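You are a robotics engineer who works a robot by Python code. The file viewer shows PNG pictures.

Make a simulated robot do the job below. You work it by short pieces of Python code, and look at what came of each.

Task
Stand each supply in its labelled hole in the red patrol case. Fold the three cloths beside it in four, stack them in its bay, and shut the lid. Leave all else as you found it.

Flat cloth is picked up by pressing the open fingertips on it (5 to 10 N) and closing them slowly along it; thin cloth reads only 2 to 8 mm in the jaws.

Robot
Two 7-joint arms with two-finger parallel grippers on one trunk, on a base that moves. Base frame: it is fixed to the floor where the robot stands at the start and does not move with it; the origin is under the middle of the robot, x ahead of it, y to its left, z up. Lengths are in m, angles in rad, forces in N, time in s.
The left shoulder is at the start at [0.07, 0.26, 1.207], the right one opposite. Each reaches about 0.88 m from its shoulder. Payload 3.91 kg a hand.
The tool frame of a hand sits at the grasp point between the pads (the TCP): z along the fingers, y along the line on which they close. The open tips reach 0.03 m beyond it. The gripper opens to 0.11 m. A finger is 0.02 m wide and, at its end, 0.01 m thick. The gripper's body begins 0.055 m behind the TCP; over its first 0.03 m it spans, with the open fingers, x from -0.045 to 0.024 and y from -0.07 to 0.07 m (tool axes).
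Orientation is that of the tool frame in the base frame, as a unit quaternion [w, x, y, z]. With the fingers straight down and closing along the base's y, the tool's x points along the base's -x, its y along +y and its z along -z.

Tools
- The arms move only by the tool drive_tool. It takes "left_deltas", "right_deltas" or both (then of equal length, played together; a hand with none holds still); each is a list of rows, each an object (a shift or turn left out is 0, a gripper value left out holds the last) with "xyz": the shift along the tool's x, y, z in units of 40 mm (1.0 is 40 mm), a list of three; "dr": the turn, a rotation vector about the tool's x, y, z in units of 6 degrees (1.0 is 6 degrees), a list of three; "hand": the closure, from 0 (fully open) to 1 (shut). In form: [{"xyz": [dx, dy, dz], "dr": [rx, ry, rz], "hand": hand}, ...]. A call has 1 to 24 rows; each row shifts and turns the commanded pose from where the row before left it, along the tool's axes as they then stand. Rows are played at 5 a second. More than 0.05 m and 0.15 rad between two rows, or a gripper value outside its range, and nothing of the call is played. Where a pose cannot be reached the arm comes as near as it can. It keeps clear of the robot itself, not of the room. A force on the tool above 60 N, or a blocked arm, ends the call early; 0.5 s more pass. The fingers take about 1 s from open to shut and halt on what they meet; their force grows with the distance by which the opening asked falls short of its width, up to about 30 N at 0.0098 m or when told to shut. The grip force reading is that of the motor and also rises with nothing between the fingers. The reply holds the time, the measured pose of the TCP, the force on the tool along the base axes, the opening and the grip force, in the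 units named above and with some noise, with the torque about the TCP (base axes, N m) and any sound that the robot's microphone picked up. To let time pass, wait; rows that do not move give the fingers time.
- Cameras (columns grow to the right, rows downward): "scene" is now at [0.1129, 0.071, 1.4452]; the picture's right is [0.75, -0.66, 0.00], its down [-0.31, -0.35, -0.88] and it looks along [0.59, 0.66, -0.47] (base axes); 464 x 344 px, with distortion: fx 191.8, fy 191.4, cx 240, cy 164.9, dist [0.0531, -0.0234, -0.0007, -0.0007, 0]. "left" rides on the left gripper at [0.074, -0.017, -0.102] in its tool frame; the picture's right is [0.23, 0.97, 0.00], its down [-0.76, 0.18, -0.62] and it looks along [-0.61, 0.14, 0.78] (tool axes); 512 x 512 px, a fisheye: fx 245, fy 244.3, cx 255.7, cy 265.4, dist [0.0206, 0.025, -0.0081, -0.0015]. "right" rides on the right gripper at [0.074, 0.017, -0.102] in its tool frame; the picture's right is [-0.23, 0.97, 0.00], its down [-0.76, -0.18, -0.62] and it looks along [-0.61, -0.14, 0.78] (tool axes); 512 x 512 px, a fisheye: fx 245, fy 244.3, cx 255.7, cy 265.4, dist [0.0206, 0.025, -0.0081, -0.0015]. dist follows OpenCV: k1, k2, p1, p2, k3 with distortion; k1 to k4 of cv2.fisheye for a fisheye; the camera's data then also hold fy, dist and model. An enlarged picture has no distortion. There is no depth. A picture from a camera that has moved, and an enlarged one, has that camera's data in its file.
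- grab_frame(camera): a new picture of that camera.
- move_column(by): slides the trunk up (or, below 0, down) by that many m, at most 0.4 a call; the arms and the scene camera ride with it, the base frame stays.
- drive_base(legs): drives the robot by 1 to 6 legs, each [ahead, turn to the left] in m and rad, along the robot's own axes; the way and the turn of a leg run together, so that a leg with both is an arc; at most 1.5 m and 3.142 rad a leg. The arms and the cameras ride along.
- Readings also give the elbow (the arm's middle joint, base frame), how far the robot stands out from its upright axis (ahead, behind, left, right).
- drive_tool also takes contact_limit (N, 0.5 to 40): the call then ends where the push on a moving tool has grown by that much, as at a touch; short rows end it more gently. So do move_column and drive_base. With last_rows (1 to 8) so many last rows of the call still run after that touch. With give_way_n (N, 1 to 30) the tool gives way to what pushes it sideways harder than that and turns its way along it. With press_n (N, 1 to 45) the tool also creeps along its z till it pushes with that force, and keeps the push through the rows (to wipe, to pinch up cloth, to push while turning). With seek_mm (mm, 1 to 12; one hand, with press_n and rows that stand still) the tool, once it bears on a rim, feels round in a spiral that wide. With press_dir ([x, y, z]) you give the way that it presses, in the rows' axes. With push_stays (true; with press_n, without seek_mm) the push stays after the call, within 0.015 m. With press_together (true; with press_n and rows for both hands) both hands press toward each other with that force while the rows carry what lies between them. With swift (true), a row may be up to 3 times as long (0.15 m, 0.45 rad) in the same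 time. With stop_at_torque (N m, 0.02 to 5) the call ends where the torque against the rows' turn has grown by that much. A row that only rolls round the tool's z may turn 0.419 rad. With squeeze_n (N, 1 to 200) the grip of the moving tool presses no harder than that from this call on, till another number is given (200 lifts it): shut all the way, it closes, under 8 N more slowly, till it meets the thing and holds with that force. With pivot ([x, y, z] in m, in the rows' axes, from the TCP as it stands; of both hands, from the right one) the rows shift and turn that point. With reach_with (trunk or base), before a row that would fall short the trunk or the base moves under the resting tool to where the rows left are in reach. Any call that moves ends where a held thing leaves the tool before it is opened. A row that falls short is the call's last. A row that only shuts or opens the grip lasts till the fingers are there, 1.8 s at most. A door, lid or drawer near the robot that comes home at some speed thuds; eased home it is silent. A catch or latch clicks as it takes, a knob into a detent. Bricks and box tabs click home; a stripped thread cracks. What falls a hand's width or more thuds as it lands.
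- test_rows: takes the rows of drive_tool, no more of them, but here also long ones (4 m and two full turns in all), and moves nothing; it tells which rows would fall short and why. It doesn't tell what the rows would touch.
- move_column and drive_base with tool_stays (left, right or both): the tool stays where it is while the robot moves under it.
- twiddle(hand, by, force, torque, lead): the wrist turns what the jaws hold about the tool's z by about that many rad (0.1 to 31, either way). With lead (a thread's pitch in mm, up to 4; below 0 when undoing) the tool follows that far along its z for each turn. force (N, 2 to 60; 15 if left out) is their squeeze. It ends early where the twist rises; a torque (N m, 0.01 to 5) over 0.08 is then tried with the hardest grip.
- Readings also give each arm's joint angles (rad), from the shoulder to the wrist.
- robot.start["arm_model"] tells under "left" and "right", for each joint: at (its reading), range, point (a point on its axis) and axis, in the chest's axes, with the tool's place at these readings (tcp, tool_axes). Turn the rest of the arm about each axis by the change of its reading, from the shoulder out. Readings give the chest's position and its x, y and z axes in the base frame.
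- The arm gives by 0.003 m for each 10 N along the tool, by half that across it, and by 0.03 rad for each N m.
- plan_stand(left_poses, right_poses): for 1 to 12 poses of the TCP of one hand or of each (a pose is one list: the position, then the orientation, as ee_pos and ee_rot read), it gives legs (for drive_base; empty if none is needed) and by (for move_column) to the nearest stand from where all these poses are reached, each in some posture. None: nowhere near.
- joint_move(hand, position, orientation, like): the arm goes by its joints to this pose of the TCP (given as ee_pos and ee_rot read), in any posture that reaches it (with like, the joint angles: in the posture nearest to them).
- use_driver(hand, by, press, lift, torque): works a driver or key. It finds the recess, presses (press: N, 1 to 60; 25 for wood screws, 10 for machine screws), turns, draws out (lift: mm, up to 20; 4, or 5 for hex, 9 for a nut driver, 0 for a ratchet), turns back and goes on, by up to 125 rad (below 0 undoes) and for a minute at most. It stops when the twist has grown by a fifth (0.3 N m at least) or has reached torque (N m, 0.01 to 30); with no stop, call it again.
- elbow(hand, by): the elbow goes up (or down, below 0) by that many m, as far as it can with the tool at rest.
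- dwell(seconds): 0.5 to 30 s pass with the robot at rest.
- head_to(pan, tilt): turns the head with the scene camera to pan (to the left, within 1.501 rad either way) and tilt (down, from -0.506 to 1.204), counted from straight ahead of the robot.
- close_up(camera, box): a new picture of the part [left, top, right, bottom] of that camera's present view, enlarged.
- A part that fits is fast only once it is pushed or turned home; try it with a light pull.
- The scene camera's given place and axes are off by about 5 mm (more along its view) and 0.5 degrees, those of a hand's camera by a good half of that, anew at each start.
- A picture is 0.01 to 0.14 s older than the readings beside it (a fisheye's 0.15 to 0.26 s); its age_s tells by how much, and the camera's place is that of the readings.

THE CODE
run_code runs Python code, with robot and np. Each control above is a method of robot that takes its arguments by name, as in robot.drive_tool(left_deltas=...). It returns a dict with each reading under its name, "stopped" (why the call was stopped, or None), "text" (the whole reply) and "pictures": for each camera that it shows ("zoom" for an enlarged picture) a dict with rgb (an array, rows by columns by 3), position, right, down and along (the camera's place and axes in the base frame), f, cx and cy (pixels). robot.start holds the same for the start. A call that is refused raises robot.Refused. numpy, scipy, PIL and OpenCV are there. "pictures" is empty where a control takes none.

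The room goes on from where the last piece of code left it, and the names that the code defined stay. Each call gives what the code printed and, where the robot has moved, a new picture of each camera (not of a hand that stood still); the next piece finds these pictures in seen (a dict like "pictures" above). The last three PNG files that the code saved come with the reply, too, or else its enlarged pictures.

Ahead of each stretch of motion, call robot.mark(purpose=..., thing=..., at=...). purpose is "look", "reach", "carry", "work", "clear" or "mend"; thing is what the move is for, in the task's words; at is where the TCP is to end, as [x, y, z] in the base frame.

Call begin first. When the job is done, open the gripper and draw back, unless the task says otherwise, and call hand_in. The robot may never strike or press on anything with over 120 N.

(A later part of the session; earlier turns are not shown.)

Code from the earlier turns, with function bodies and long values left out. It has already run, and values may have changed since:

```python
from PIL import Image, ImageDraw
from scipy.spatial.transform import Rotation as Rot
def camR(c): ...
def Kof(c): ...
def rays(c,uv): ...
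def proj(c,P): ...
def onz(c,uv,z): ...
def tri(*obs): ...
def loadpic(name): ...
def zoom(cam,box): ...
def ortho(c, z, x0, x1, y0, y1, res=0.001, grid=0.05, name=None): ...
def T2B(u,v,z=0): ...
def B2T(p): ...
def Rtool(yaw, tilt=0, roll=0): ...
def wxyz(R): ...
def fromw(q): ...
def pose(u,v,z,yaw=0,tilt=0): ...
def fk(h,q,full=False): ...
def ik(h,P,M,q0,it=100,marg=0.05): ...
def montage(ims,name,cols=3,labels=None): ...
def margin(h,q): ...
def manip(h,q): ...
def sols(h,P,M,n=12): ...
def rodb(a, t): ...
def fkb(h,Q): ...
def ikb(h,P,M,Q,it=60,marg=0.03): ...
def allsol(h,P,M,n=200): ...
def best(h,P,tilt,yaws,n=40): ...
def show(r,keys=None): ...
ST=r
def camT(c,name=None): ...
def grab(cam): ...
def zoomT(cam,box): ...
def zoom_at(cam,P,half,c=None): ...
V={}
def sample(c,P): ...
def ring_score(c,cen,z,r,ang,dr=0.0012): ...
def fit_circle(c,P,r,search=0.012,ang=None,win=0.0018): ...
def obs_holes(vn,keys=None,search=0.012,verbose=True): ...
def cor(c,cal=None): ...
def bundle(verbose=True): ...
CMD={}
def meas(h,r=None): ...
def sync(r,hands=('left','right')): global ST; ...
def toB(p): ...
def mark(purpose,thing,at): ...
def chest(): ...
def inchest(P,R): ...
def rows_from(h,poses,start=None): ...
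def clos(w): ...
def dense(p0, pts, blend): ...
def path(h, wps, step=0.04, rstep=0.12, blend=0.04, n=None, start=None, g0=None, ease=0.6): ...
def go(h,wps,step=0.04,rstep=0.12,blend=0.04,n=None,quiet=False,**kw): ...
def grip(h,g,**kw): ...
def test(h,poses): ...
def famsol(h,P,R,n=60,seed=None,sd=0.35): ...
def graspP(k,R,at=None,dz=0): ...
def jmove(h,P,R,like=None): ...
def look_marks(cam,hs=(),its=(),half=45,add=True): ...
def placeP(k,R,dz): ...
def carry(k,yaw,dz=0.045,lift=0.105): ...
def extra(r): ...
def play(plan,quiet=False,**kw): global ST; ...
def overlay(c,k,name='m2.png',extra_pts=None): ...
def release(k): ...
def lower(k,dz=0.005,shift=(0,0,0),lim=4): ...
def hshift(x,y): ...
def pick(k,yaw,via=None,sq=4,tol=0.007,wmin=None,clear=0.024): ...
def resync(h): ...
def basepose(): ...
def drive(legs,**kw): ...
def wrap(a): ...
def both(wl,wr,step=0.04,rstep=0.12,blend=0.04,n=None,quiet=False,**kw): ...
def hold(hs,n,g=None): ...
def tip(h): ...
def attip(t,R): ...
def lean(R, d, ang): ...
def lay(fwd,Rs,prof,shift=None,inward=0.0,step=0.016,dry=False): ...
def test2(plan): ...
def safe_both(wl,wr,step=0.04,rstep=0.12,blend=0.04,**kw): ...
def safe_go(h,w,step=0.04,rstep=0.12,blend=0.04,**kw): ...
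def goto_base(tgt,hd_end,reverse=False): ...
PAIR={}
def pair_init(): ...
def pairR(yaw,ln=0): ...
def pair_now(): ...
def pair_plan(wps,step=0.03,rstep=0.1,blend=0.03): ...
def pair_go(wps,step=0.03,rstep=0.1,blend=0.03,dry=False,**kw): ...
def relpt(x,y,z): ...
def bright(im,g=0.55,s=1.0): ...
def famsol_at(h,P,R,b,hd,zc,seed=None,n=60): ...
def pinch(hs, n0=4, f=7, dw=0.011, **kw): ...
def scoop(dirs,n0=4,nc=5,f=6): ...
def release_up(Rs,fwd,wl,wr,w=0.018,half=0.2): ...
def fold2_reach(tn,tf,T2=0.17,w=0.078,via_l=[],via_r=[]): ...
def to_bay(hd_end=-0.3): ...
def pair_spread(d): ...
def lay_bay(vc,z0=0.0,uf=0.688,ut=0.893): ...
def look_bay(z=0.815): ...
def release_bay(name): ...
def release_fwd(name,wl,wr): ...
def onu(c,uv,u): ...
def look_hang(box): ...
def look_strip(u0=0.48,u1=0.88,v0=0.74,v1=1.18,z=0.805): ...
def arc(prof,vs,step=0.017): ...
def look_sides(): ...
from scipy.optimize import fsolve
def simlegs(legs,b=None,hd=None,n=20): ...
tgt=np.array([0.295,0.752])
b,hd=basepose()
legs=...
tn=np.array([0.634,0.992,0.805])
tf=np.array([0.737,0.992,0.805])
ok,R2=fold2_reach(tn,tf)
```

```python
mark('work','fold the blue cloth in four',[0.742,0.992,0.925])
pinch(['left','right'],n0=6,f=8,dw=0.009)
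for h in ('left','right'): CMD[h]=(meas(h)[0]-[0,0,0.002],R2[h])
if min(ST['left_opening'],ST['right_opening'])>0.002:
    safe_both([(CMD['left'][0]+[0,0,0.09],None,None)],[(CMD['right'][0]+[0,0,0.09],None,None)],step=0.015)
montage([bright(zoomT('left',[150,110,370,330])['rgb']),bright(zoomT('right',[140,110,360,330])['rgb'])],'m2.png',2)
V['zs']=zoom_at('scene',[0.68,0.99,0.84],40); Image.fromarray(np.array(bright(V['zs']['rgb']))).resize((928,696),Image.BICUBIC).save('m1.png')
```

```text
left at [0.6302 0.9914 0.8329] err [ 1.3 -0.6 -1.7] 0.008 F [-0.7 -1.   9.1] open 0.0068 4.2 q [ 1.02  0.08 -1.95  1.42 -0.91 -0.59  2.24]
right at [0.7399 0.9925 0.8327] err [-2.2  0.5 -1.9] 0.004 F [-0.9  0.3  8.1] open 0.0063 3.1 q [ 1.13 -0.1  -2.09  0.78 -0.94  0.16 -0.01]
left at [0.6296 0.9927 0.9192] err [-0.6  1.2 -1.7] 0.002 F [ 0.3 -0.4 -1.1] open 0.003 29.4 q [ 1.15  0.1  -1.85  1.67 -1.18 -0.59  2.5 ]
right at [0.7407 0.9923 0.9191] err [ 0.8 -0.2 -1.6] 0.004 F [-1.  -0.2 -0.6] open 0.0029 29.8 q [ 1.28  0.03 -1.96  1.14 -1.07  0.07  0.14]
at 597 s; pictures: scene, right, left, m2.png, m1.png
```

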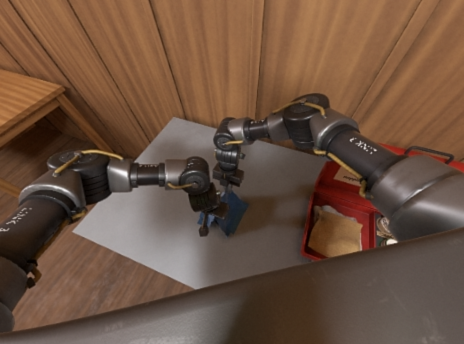

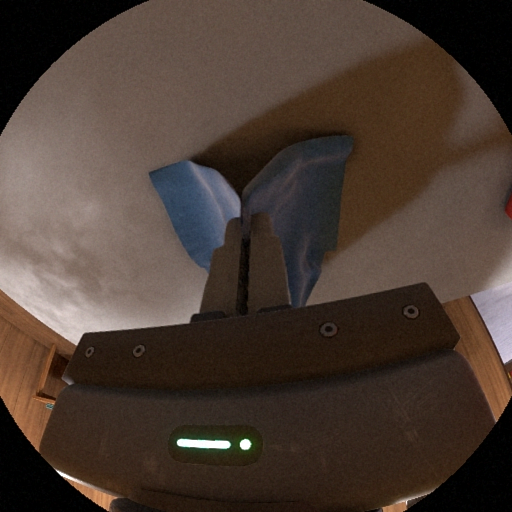

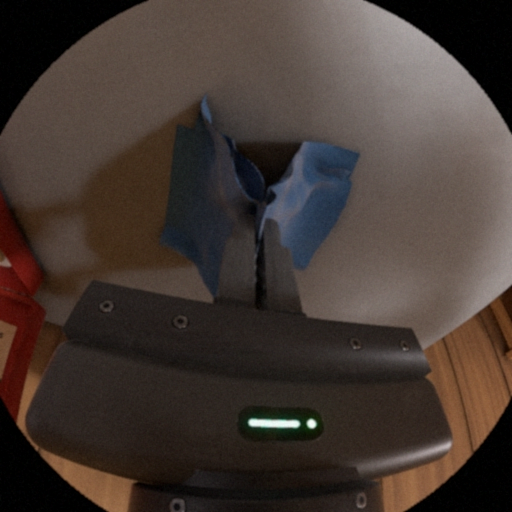

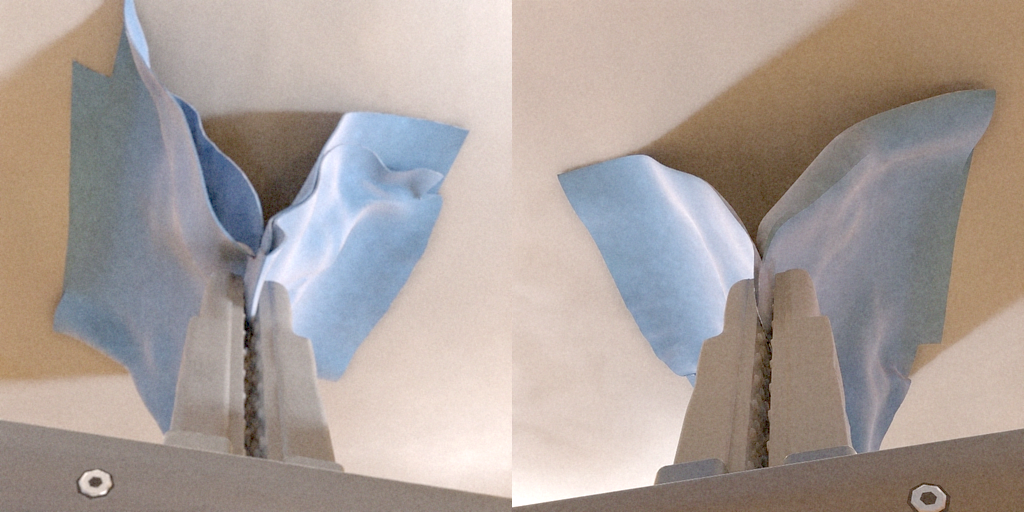

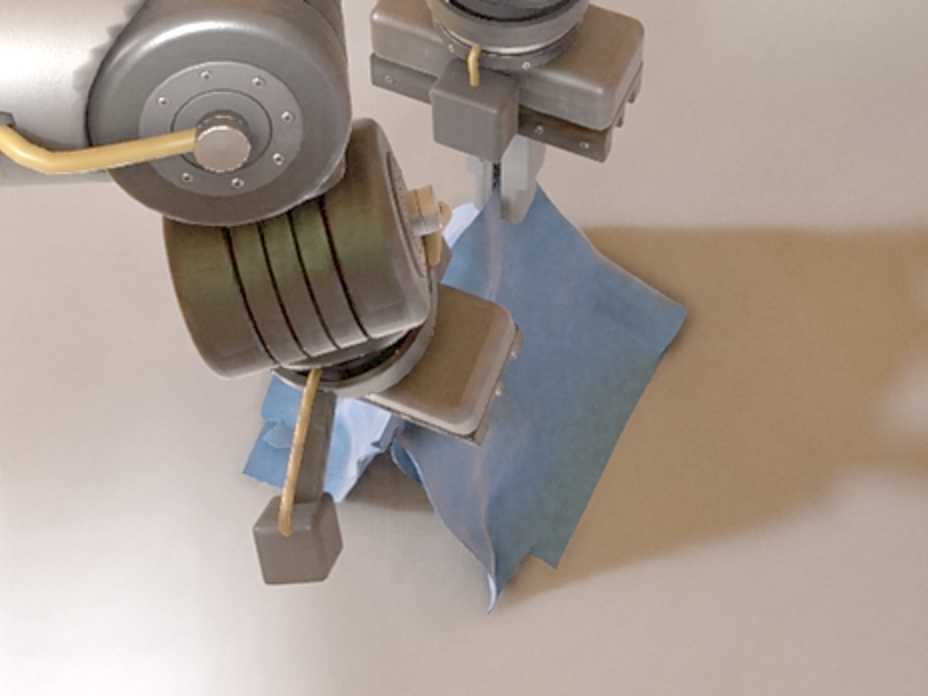

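```python
resync('left'); resync('right'); c,yaw=pair_init(); print(c,yaw)
def pair_at(c,F): return {h:(np.asarray(c)+F.apply(PAIR['rel'][h][0]),F*PAIR['rel'][h][1]) for h in ('left','right')}
PP=[(0.56,1.02,0.0),(0.572,0.955,-0.12),(0.72,0.91,-0.16),(0.80,0.843,-0.2)]
for b_,h_,zc in (((0.298,0.7535),-0.5,1.408),((0.298,0.7535),-0.5,1.31),((0.298,0.7535),-0.4,1.33),((0.31,0.67),-0.25,1.408),((0.32,0.66),-0.2,1.408)):
    print(b_,h_,zc,[[famsol_at(h,*pair_at([u,0.54,z],pairR(0,l))[h],np.array(b_),h_,zc)[0] for h in ('left','right')] for u,z,l in PP])
```

```text
[0.6851 0.9925 0.8896] 1.5671698861885788
(0.298, 0.7535) -0.5 1.408 [[np.float64(0.24), np.float64(0.32)], [np.float64(0.43), np.float64(0.46)], [np.float64(0.56), np.float64(0.36)], [np.float64(0.47), 0]]
(0.298, 0.7535) -0.5 1.31 [[np.float64(0.1), np.float64(0.19)], [np.float64(0.31), np.float64(0.4)], [np.float64(0.51), np.float64(0.41)], [np.float64(0.56), 0]]
(0.298, 0.7535) -0.4 1.33 [[np.float64(0.23), np.float64(0.12)], [np.float64(0.35), np.float64(0.34)], [np.float64(0.54), np.float64(0.46)], [np.float64(0.5), np.float64(0.18)]]
(0.31, 0.67) -0.25 1.408 [[np.float64(0.22), np.float64(0.08)], [np.float64(0.38), np.float64(0.34)], [np.float64(0.55), np.float64(0.5)], [np.float64(0.45), np.float64(0.28)]]
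(0.32, 0.66) -0.2 1.408 [[np.float64(0.19), 0], [np.float64(0.35), np.float64(0.28)], [np.float64(0.53), np.float64(0.51)], [np.float64(0.44), np.float64(0.36)]]
at 597 s; pictures: none, as the robot has not moved
```

```python
b,hd=basepose(); tgt=np.array([0.305,0.672]); he=-0.27
t1=-1.45
f=lambda x: simlegs([[x[0],t1],[x[1],he-hd-t1]])[-1,:2]-tgt
x=fsolve(f,[-0.1,0.1]); legs=[[x[0],t1],[x[1],he-hd-t1]]; T=simlegs(legs); print(np.round(legs,3),(T[:,0]+0.12*np.abs(np.sin(T[:,2]))).max())
Pp=T[:,:2]+0.37*np.c_[np.cos(T[:,2]),np.sin(T[:,2])]; print(np.round(Pp[::4],3))
mark('carry','blue cloth into the bay',[0.80,0.54,0.87])
ok=pair_go([(np.r_[c[:2]+[0.0,0],0.965],pairR(yaw-0.15)),(relpt(0.37,-0.02,1.025),pairR(hd-he))],step=0.025,rstep=0.09)
print(ok)
montage([bright(zoomT('left',[150,90,390,330])['rgb']),bright(zoomT('right',[120,90,360,330])['rgb'])],'m2.png',2)
```

```text
[[-0.172 -1.45 ]
 [ 0.197  0.604]] 0.3480609515443626
[[0.614 0.928]
 [0.62  0.815]
 [0.593 0.706]
 [0.536 0.61 ]
 [0.453 0.533]
 [0.394 0.493]
 [0.454 0.497]
 [0.512 0.508]
 [0.569 0.526]
 [0.623 0.551]]
left at [0.5774 0.9749 1.0546] err [ 0.1 -0.1 -0. ] 0.005 F [ 0.  -0.4 -0.9] open 0.003 29.7 q [ 1.5   0.13 -1.88  2.15 -1.21 -0.34  2.25]
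right at [0.6608 0.9016 1.0549] err [0.4 0.2 0.4] 0.005 F [-0.7 -0.3 -0.6] open 0.0029 30.2 q [ 1.46  0.3  -1.79  2.08 -1.23 -0.2   1.46]
True
at 600 s; pictures: scene, right, left, m2.png
```

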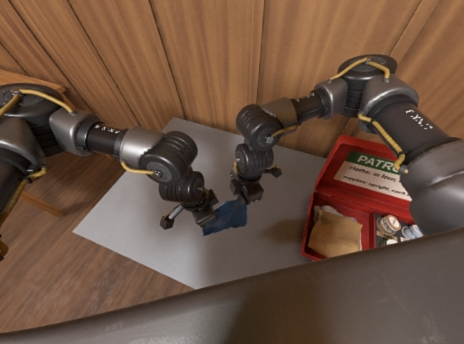

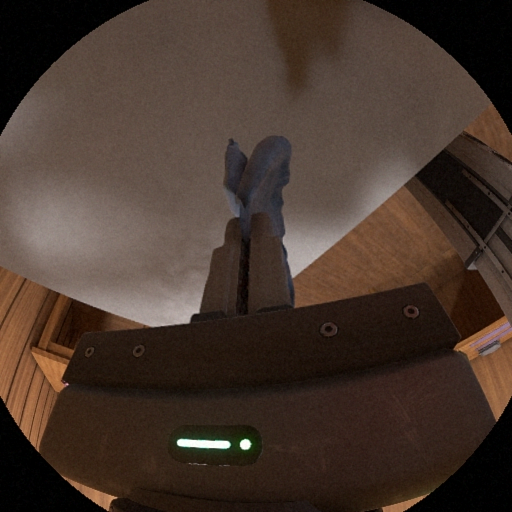

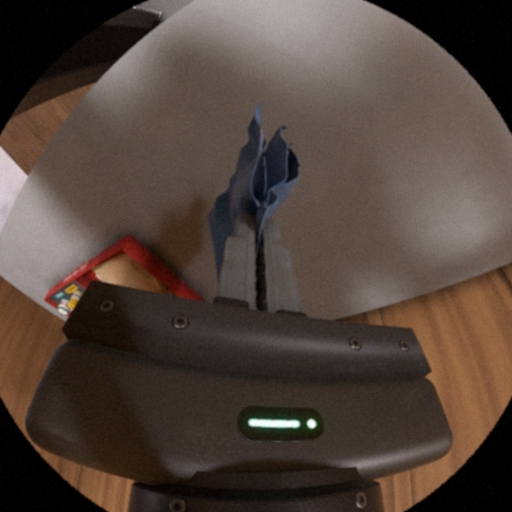

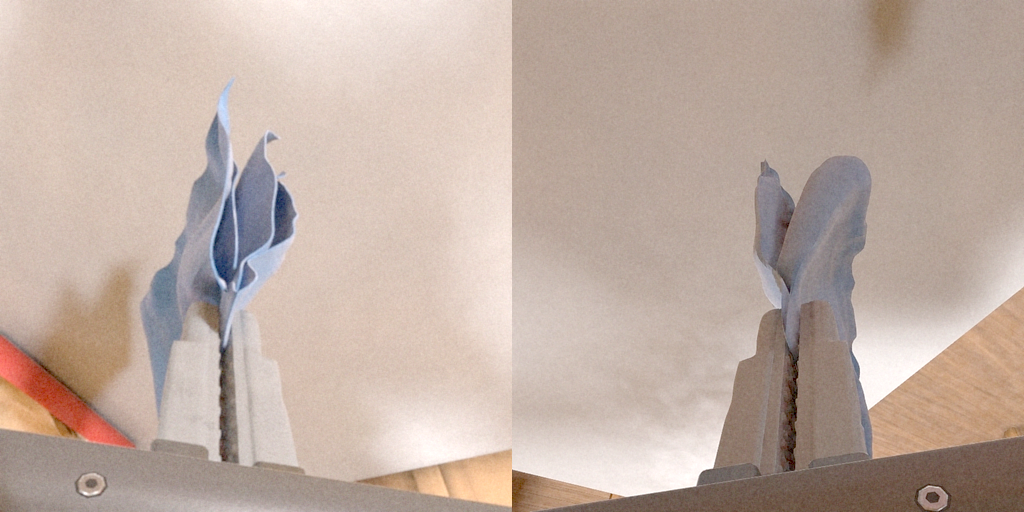

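```python
drive(legs); sync(robot.dwell(seconds=0.5)); print(basepose(),pair_now()[0],pair_now()[1].as_euler('zyx'))
V['t1']=zoom_at('scene',[0.76,0.53,0.83],32); V['tl']=zoom_at('left',[0.64,0.56,0.88],120); V['tr']=zoom_at('right',[0.64,0.52,0.88],120)
montage([bright(V['tl']['rgb']),bright(V['tr']['rgb']),bright(V['t1']['rgb']),bright(V['sbay']['rgb'])],'m2.png',2)
```

```text
base (array([0.3001, 0.6715]), np.float64(-0.27501589614259575)) None []
(array([0.3007, 0.6718]), np.float64(-0.27481730896429385)) [0.6511 0.5521 1.0248] [ 0.0008 -0.0025 -0.    ]
at 608 s; pictures: scene, right, left, m2.png
```

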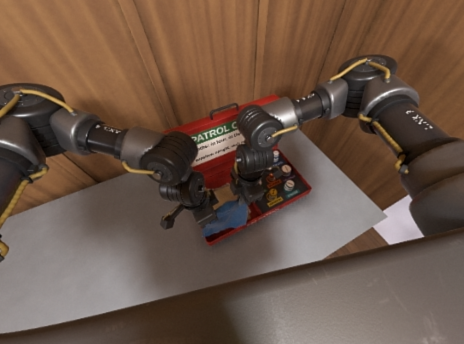

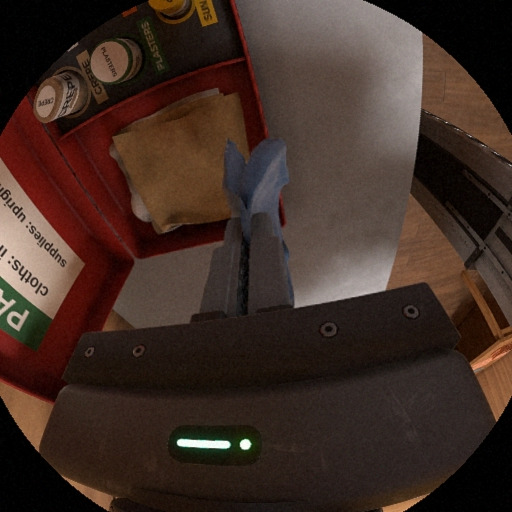

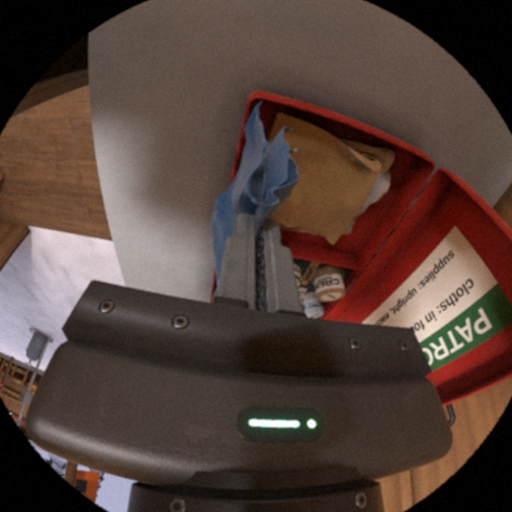

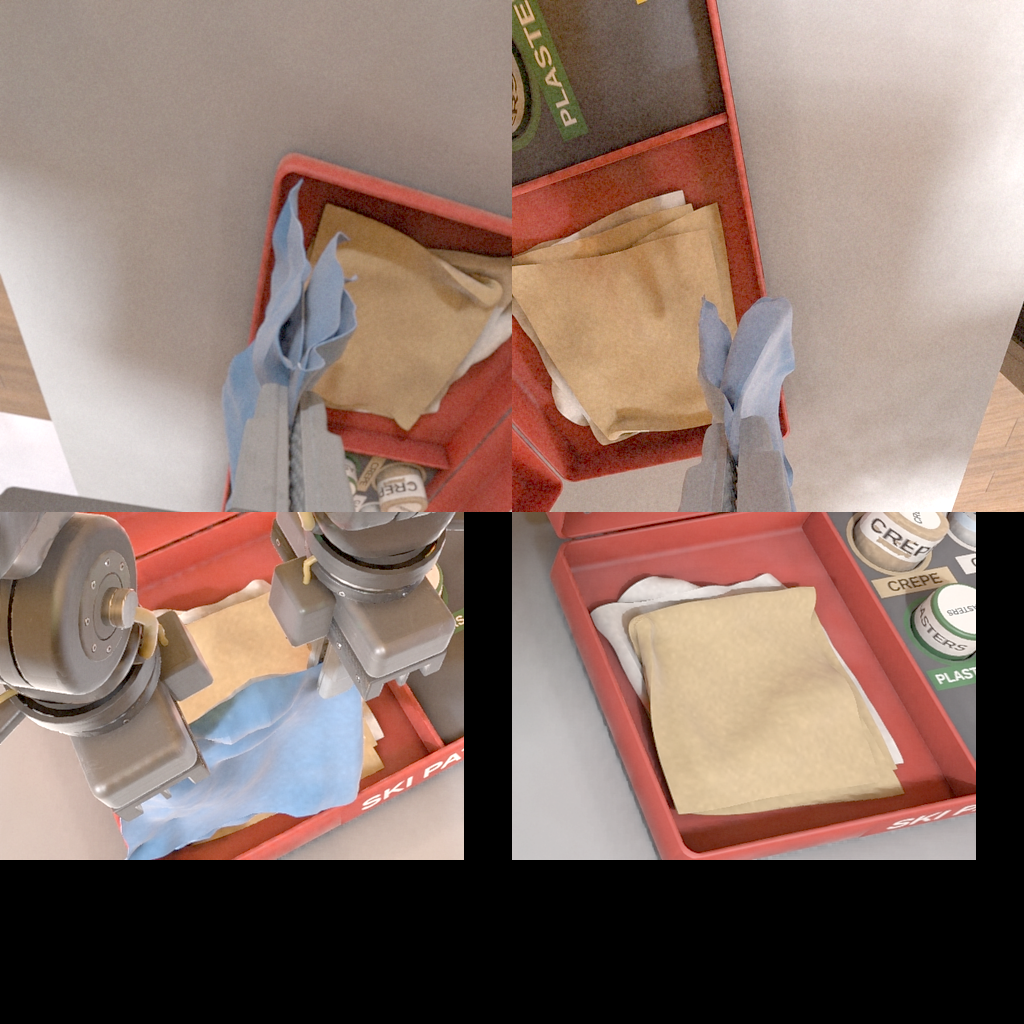

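```python
sb,tl_,tr_,t1_=[cor(V[k]) for k in ('sbay','tl','tr','t1')]
print('far right',tri((sb,[303,75]),(tl_,[408,431]))); print('near left',tri((sb,[165,301]),(tl_,[327,204]))); print('far left',tri((sb,[122,104]),(tl_,[502,292]))); print('near right',tri((sb,[389,283]),(tr_,[205,204])))
print('blue tip',tri((t1_,[128,346]),(tl_,[301,180]))); print('blue right',tri((t1_,[357,282]),(tr_,[266,298])))
print(tip('left'),tip('right'))
vc=0.534
W1=[(np.array([0.59,vc,1.015]),pairR(0,-0.06)),(np.array([0.572,vc,0.96]),pairR(0,-0.12))]
W2=[(np.array([0.66,vc,0.948]),pairR(0,-0.12)),(np.array([0.72,vc,0.912]),pairR(0,-0.16)),(np.array([0.765,vc,0.876]),pairR(0,-0.19)),(np.array([0.795,vc,0.845]),pairR(0,-0.19))]
pair_go(W1+W2,step=0.019,blend=0.025,dry=True)
```

```text
far right (array([0.8229, 0.4442, 0.8339]), [0.0003, 0.0003])
near left (array([0.6667, 0.6306, 0.8227]), [0.0006, 0.0006])
far left (array([0.8209, 0.6097, 0.8419]), [0.0014, 0.0014])
near right (array([0.6513, 0.4513, 0.8112]), [0.0012, 0.0012])
blue tip (array([0.6425, 0.6539, 0.9166]), [0.0028, 0.0028])
blue right (array([0.62  , 0.4953, 0.8952]), [0.0021, 0.0021])
[0.6517 0.6025 1.0248] [0.6512 0.5017 1.0247]
NOT PLAYED: every row is in reach
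at 611 s; pictures: scene
```

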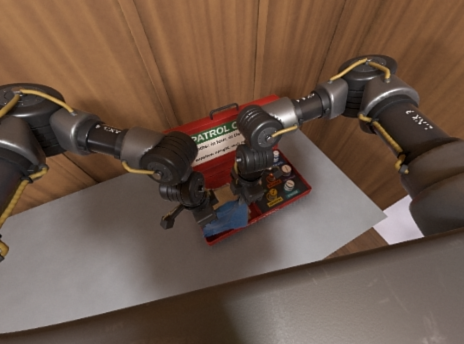

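```python
vc=0.525
W1=[(np.array([0.592,vc,1.015]),pairR(0,-0.06)),(np.array([0.575,vc,0.957]),pairR(0,-0.12))]
W2=[(np.array([0.66,vc,0.946]),pairR(0,-0.12)),(np.array([0.72,vc,0.912]),pairR(0,-0.16)),(np.array([0.765,vc,0.877]),pairR(0,-0.18)),(np.array([0.794,vc,0.847]),pairR(0,-0.18))]
mark('carry','blue cloth into the bay',[0.797,0.475,0.877])
ok=pair_go(W1+W2,step=0.019,blend=0.02); print(ok,tip('left'),tip('right'))
look_bay(0.84)
```

```text
left at [0.7998 0.5805 0.8765] err [ 0.6 -0.   0.4] 0.005 F [-0.6 -0.6 -0.4] open 0.003 29.9 q [ 1.22  0.08 -2.02  1.09 -0.87  0.1   1.36]
right at [0.7997 0.4686 0.8762] err [ 0.4 -0.8  0.2] 0.005 F [-0.4  0.6 -0.6] open 0.0029 30.3 q [ 1.19 -0.11 -2.07  0.62 -1.06  0.35  0.59]
True [0.794  0.5755 0.847 ] [0.794  0.4745 0.847 ]
at 616 s; pictures: scene, right, left, m1.png, m2.png
```

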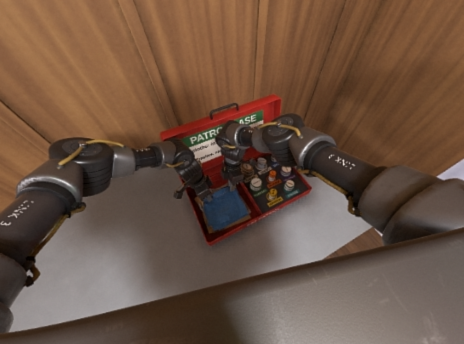

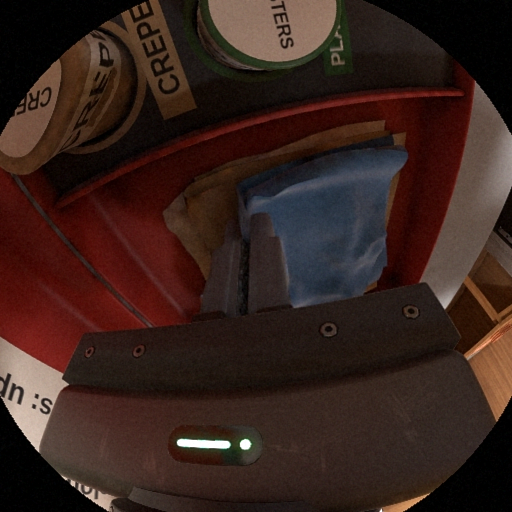

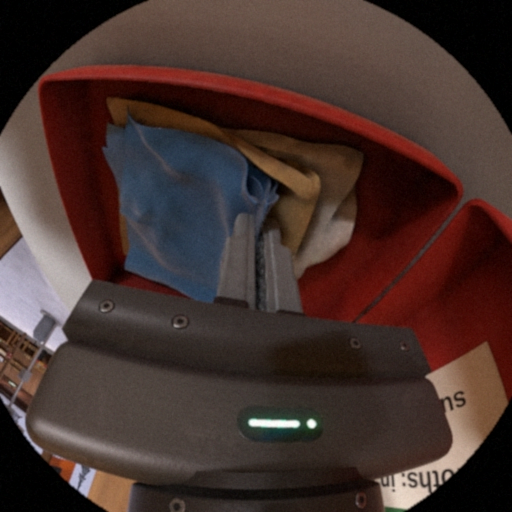

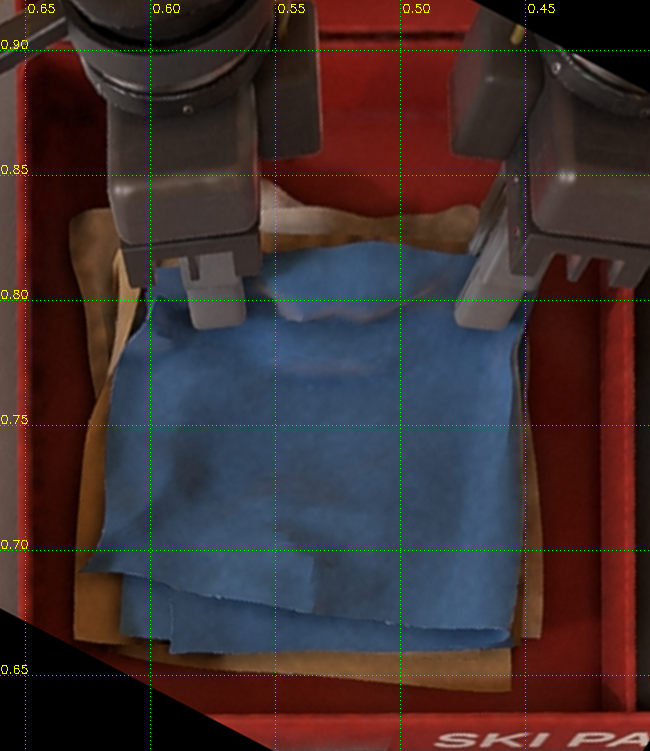

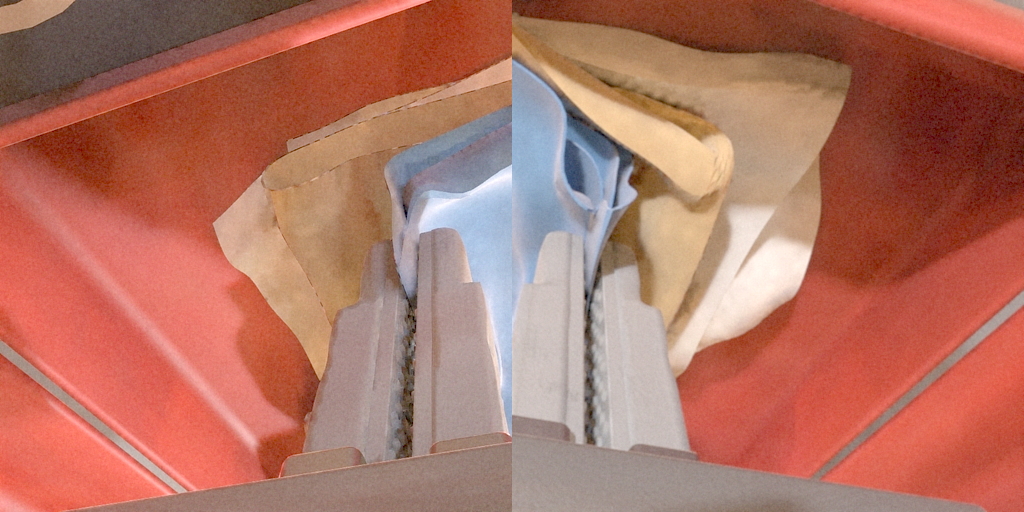

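```python
wl=[(np.array([0.72,0.73,1.0]),Rtool(-1.7,0.05),clos(0.045))]; wr=[(np.array([0.72,0.42,1.02]),Rtool(1.25,0.05),clos(0.045))]
W={}
for h in ('left','right'):
    p,R=CMD[h]; t=tip(h); Q=Rot.from_euler('y',-0.12)*R; Q2=Rot.from_euler('y',-0.18)*R
    W[h]=[(attip(t+[0.036,0,0.004],Q),Q,None),(attip(t+[0.040,0,0.055],Q2),Q2,None)]
n=max(len(path('left',W['left']+wl,0.02,blend=0.012)),len(path('right',W['right']+wr,0.02,blend=0.012)))
txt=test2({'left':path('left',W['left']+wl,0.02,blend=0.012,n=n),'right':path('right',W['right']+wr,0.02,blend=0.012,n=n)}); print(txt)
if txt.strip()=='every row is in reach':
    mark('clear','blue cloth',wr[0][0])
    play(hold(['left','right'],1,clos(0.016)),quiet=True)
    print(safe_both(W['left']+wl,W['right']+wr,step=0.02,blend=0.012))
    V['a']=zoom_at('scene',[0.76,0.53,0.83],32); V['c']=zoom_at('right',[0.76,0.53,0.83],90); V['b']=zoom_at('left',[0.76,0.53,0.83],90)
    montage([bright(ortho(cor(V['a']),0.84,0.62,0.92,0.4,0.66,res=0.0005)),bright(V['b']['rgb']),bright(V['c']['rgb'])],'m1.png',3)
```

```text
every row is in reach
left at [0.7206 0.731  1.0004] err [0.6 1.  0.4] 0.004 F [-0.1 -0.6 -0.5] open 0.0446 0.1 q [ 1.48  0.43 -2.05  2.1  -1.1  -0.34  1.74]
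right at [0.7207 0.4195 1.0204] err [ 0.7 -0.5  0.4] 0.003 F [-0.9  0.1  0. ] open 0.0448 0.1 q [ 1.45  0.35 -1.85  1.78 -1.23 -0.17  1.46]
True
at 620 s; pictures: scene, right, left, m1.png
```

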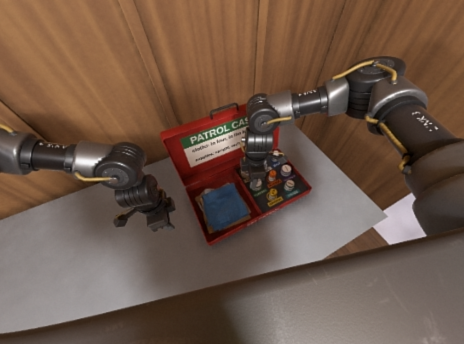

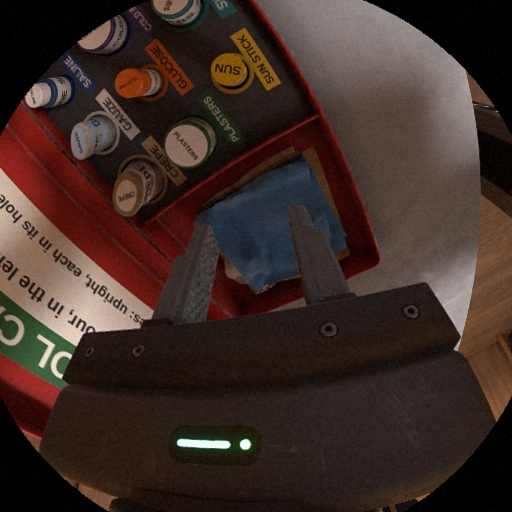

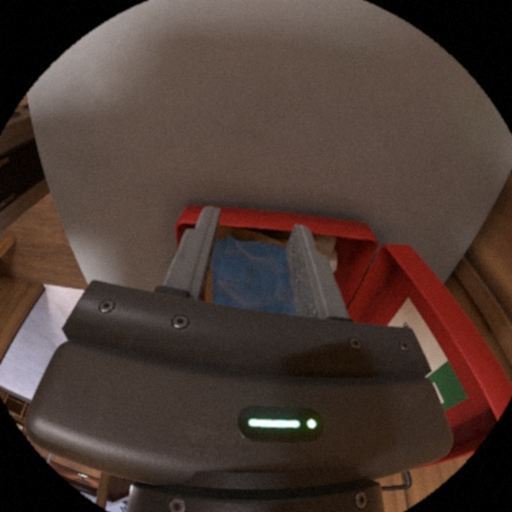

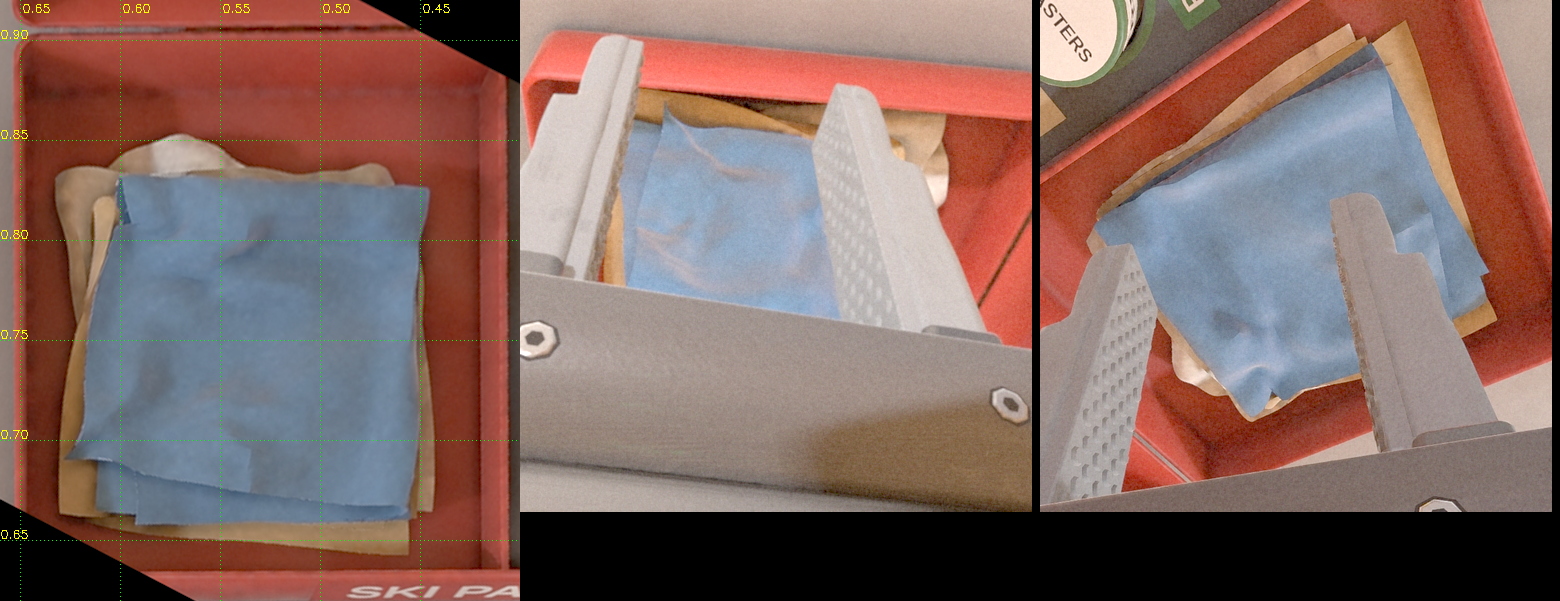

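```python
a,cr=cor(V['a']),cor(V['c'])
def px(c,u,v,z=0.84): return proj(c,[[u,v,z]])[0]
print('far left',tri((a,px(a,0.832,0.60)),(cr,[1255-1040,418]))); print('far right',tri((a,px(a,0.826,0.446)),(cr,[1097-1040,213]))); print('tip',tri((a,px(a,0.69,0.627)),(cor(V['b']),[665-520,100])))
V['lid_s']=zoom_at('scene',[0.97,0.41,1.1],50); V['lid_s2']=zoom_at('scene',[0.98,0.40,1.14],29); V['sup']=zoomT('right',[20,0,280,260]); V['lid_l']=zoomT('left',[340,330,512,502])
montage([bright(V[k]['rgb']) for k in ('sup','lid_l','lid_s','lid_s2')],'m1.png',2)
print([ (k,np.round(V[k]['position'],2)) for k in V])
```

```text
far left (array([0.8241, 0.6005, 0.8551]), [0.0002, 0.0002])
far right (array([0.8261, 0.445 , 0.8353]), [0.0021, 0.0021])
tip (array([0.6933, 0.6276, 0.8281]), [0.0011, 0.0011])
[('l0h', array([0.45, 0.37, 1.26])), ('r0h', array([ 0.39, -0.05,  1.29])), ('s0h', array([0.13, 0.02, 1.45])), ('s0i', array([0.13, 0.02, 1.45])), ('r1', array([0.76, 0.75, 1.08])), ('l1', array([0.55, 1.18, 1.08])), ('s1', array([0.37, 0.96, 1.61])), ('r1h', array([0.61, 0.57, 1.49])), ('l1h', array([0.51, 0.98, 1.46])), ('s1h', array([0.36, 0.45, 1.61])), ('r1saline', array([0.61, 0.57, 1.49])), ('s1saline', array([0.36, 0.45, 1.61])), ('r1plasters', array([0.61, 0.57, 1.49])), ('s1plasters', array([0.36, 0.45, 1.61])), ('r1swabs', array([0.61, 0.57, 1.49])), ('s1swabs', array([0.36, 0.45, 1.61])), ('r1sun', array([0.61, 0.57, 1.49])), ('s1sun', array([0.36, 0.45, 1.61])), ('r1glucose', array([0.61, 0.57, 1.49])), ('s1glucose', array([0.36, 0.45, 1.61])), ('r1crepe', array([0.61, 0.57, 1.49])), ('s1crepe', array([0.36, 0.45, 1.61])), ('r1gauze', array([0.61, 0.57, 1.49])), ('s1gauze', array([0.36, 0.45, 1.61])), ('r1balm', array([0.61, 0.57, 1.49])), ('s1balm', array([0.36, 0.45, 1.61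])), ('r0', array([ 0.39, -0.05,  1.29])), ('l0', array([0.45, 0.37, 1.26])), ('l0a', array([0.45, 0.37, 1.26])), ('r0b', array([ 0.39, -0.05,  1.29])), ('l0c', array([0.45, 0.37, 1.26])), ('r1c', array([0.61, 0.57, 1.49])), ('s1c', array([0.36, 0.45, 1.61])), ('l1c', array([0.51, 0.98, 1.46])), ('v1', array([0.48, 0.35, 1.08])), ('v2', array([0.48, 0.35, 1.08])), ('v3', array([0.48, 0.35, 1.08])), ('v4', array([0.48, 0.35, 1.08])), ('v5', array([0.48, 0.35, 1.08])), ('v6', array([0.48, 0.35, 1.08])), ('v7', array([0.48, 0.35, 1.08])), ('g0', array([0.48, 0.35, 0.95])), ('v8', array([0.76, 0.24, 1.  ])), ('v9', array([0.76, 0.24, 1.  ])), ('v10', array([0.76, 0.24, 1.  ])), ('v11', array([0.76, 0.24, 1.  ])), ('v12', array([0.76, 0.24, 1.  ])), ('v13', array([0.76, 0.24, 1.  ])), ('v14', array([0.76, 0.24, 1.  ])), ('v15', array([0.76, 0.24, 1.  ])), ('lw', array([0.51, 0.98, 1.46])), ('lt', array([0.51, 0.98, 1.46])), ('lb', array([0.51, 0.98, 1.46])), ('sb', array([0.36, 0.45, 1.61])), ('rw', array([0.63, 0.65, 1.15])), ('sw', array([0.34, 0.97, 1.6 ])), ('sb2', array([0.34, 0.97, 1.6 ])), ('rb2', array([0.63, 0.65, 1.15])), ('lb2', array([0.47, 1.5 , 1.46])), ('lt2', array([0.47, 1.5 , 1.46])), ('a', array([0.42, 0.62, 1.61])), ('b', array([0.71, 0.81, 1.1 ])), ('c', array([0.68, 0.35, 1.12])), ('a2', array([0.34, 0.97, 1.61])), ('c2', array([0.68, 0.91, 0.99])), ('sb3', array([0.41, 0.62, 1.61])), ('sb4', array([0.47, 0.96, 1.61])), ('lb4', array([0.71, 1.22, 1.1 ])), ('rb4', array([0.79, 0.73, 1.1 ])), ('sbay', array([0.47, 0.96, 1.61])), ('rb5', array([0.92, 0.83, 0.99])), ('lb5', array([0.94, 1.19, 0.97])), ('sb5', array([0.47, 0.96, 1.49])), ('lb6', array([0.93, 1.18, 0.92])), ('sb6', array([0.47, 0.96, 1.49])), ('lb7', array([0.95, 1.18, 0.95])), ('sb7', array([0.47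, 0.96, 1.49])), ('h1', array([0.47, 0.96, 1.61])), ('h2', array([0.37, 0.96, 1.61])), ('hl', array([0.73, 1.17, 1.22])), ('hr', array([0.81, 0.77, 1.23])), ('zl', array([0.55, 1.18, 1.08])), ('zr', array([0.75, 0.75, 1.08])), ('zs', array([0.41, 0.81, 1.61])), ('s2', array([0.37, 0.96, 1.61])), ('t1', array([0.42, 0.62, 1.61])), ('tl', array([0.63, 0.7 , 1.14])), ('tr', array([0.63, 0.41, 1.14])), ('lid_s', array([0.42, 0.62, 1.61])), ('lid_s2', array([0.42, 0.62, 1.61])), ('sup', array([0.68, 0.35, 1.12])), ('lid_l', array([0.71, 0.81, 1.1 ]))]
at 620 s; pictures: m1.png
```

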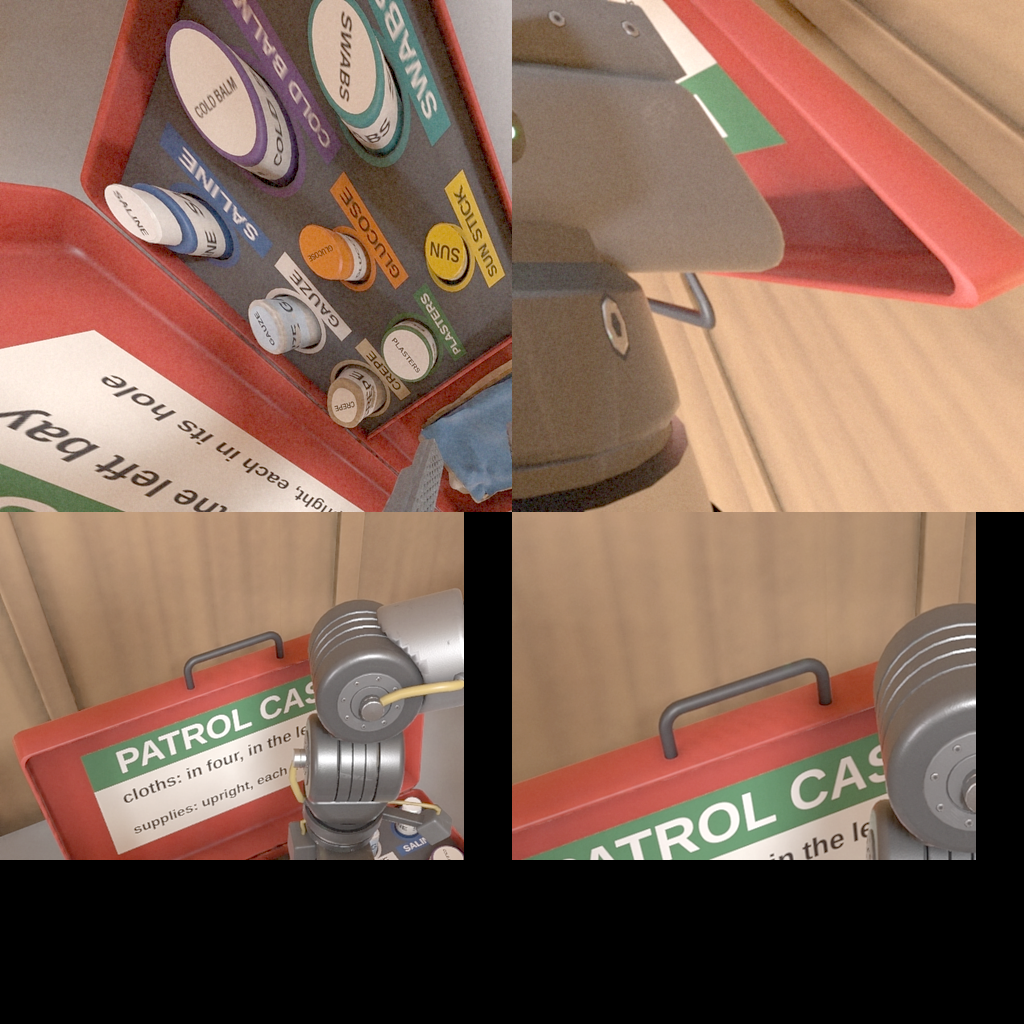

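```python
ls2,ll,ls=cor(V['lid_s2']),cor(V['lid_l']),cor(V['lid_s'])
print('bend L',tri((ls2,[158,200]),(ll,[197,322])))
print('rim corner',tri((ls,[16,247]),(ll,[452,305])))
ims=[]
for k in ('s1h','s0h','r0h','l0h','l1h','r1h'):
    c=cor(V[k]); uv=proj(c,[[0.99,0.40,1.14]])[0]; print(k,uv,V[k]['rgb'].shape); ims.append(bright(V[k]['rgb']))
montage(ims,'m1.png',3)
```

```text
bend L (array([0.9651, 0.4548, 1.1466]), [0.0011, 0.0011])
rim corner (array([0.9375, 0.6521, 1.1207]), [0.0044, 0.0044])
s1h [  13.2971 -221.3241] (348, 464, 3)
s0h [246.3818  27.3076] (348, 464, 3)
r0h [645.2903 470.3687] (512, 512, 3)
l0h [482.5281 858.4414] (512, 512, 3)
l1h [181.4199 610.6467] (512, 512, 3)
r1h [494.761  782.9629] (512, 512, 3)
at 620 s; pictures: m1.png
```

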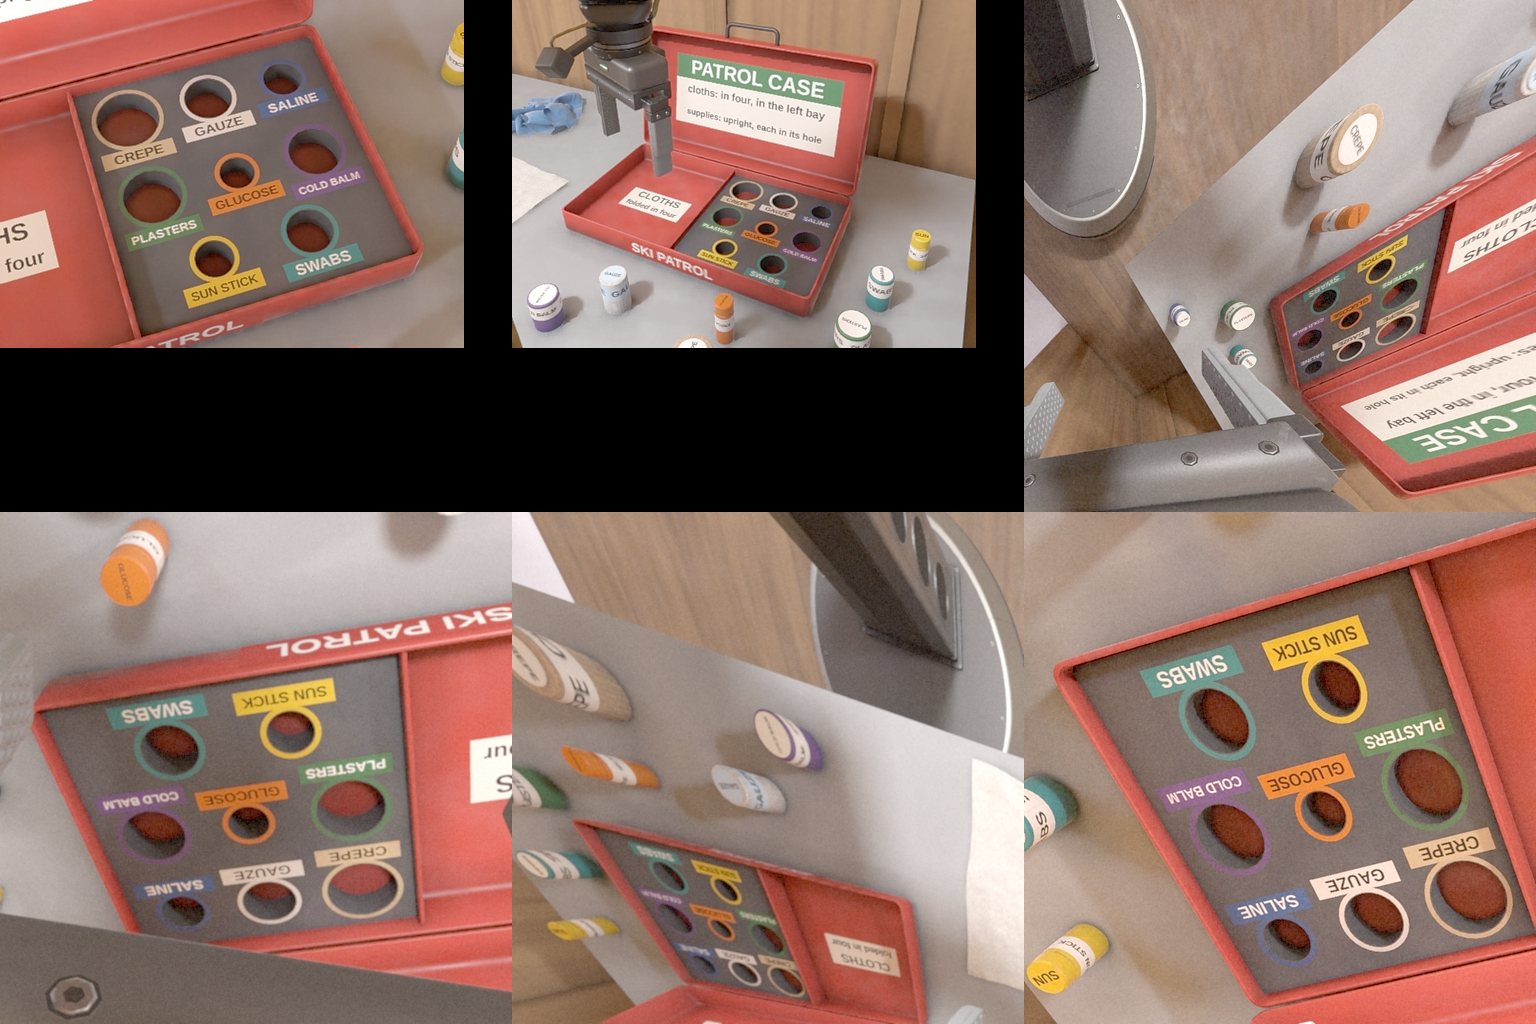

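```python
s0=cor(V['s0h'])
im=Image.fromarray(np.array(bright(V['s0h']['rgb']))); A1=im.crop((120,10,380,110)).resize((1560,600),Image.BICUBIC); A2=im.crop((120,130,380,230)).resize((1560,600),Image.BICUBIC)
M=Image.new('RGB',(1560,1200)); M.paste(A1,(0,0)); M.paste(A2,(0,600)); M.save('m1.png')
V['hg']=zoom_at('scene',[0.905,0.62,0.87],29); V['hgl']=zoom_at('left',[0.905,0.65,0.86],50)
montage([bright(V['hg']['rgb']),bright(V['hgl']['rgb'])],'m2.png',2)
```

```text
at 620 s; pictures: m1.png, m2.png
```

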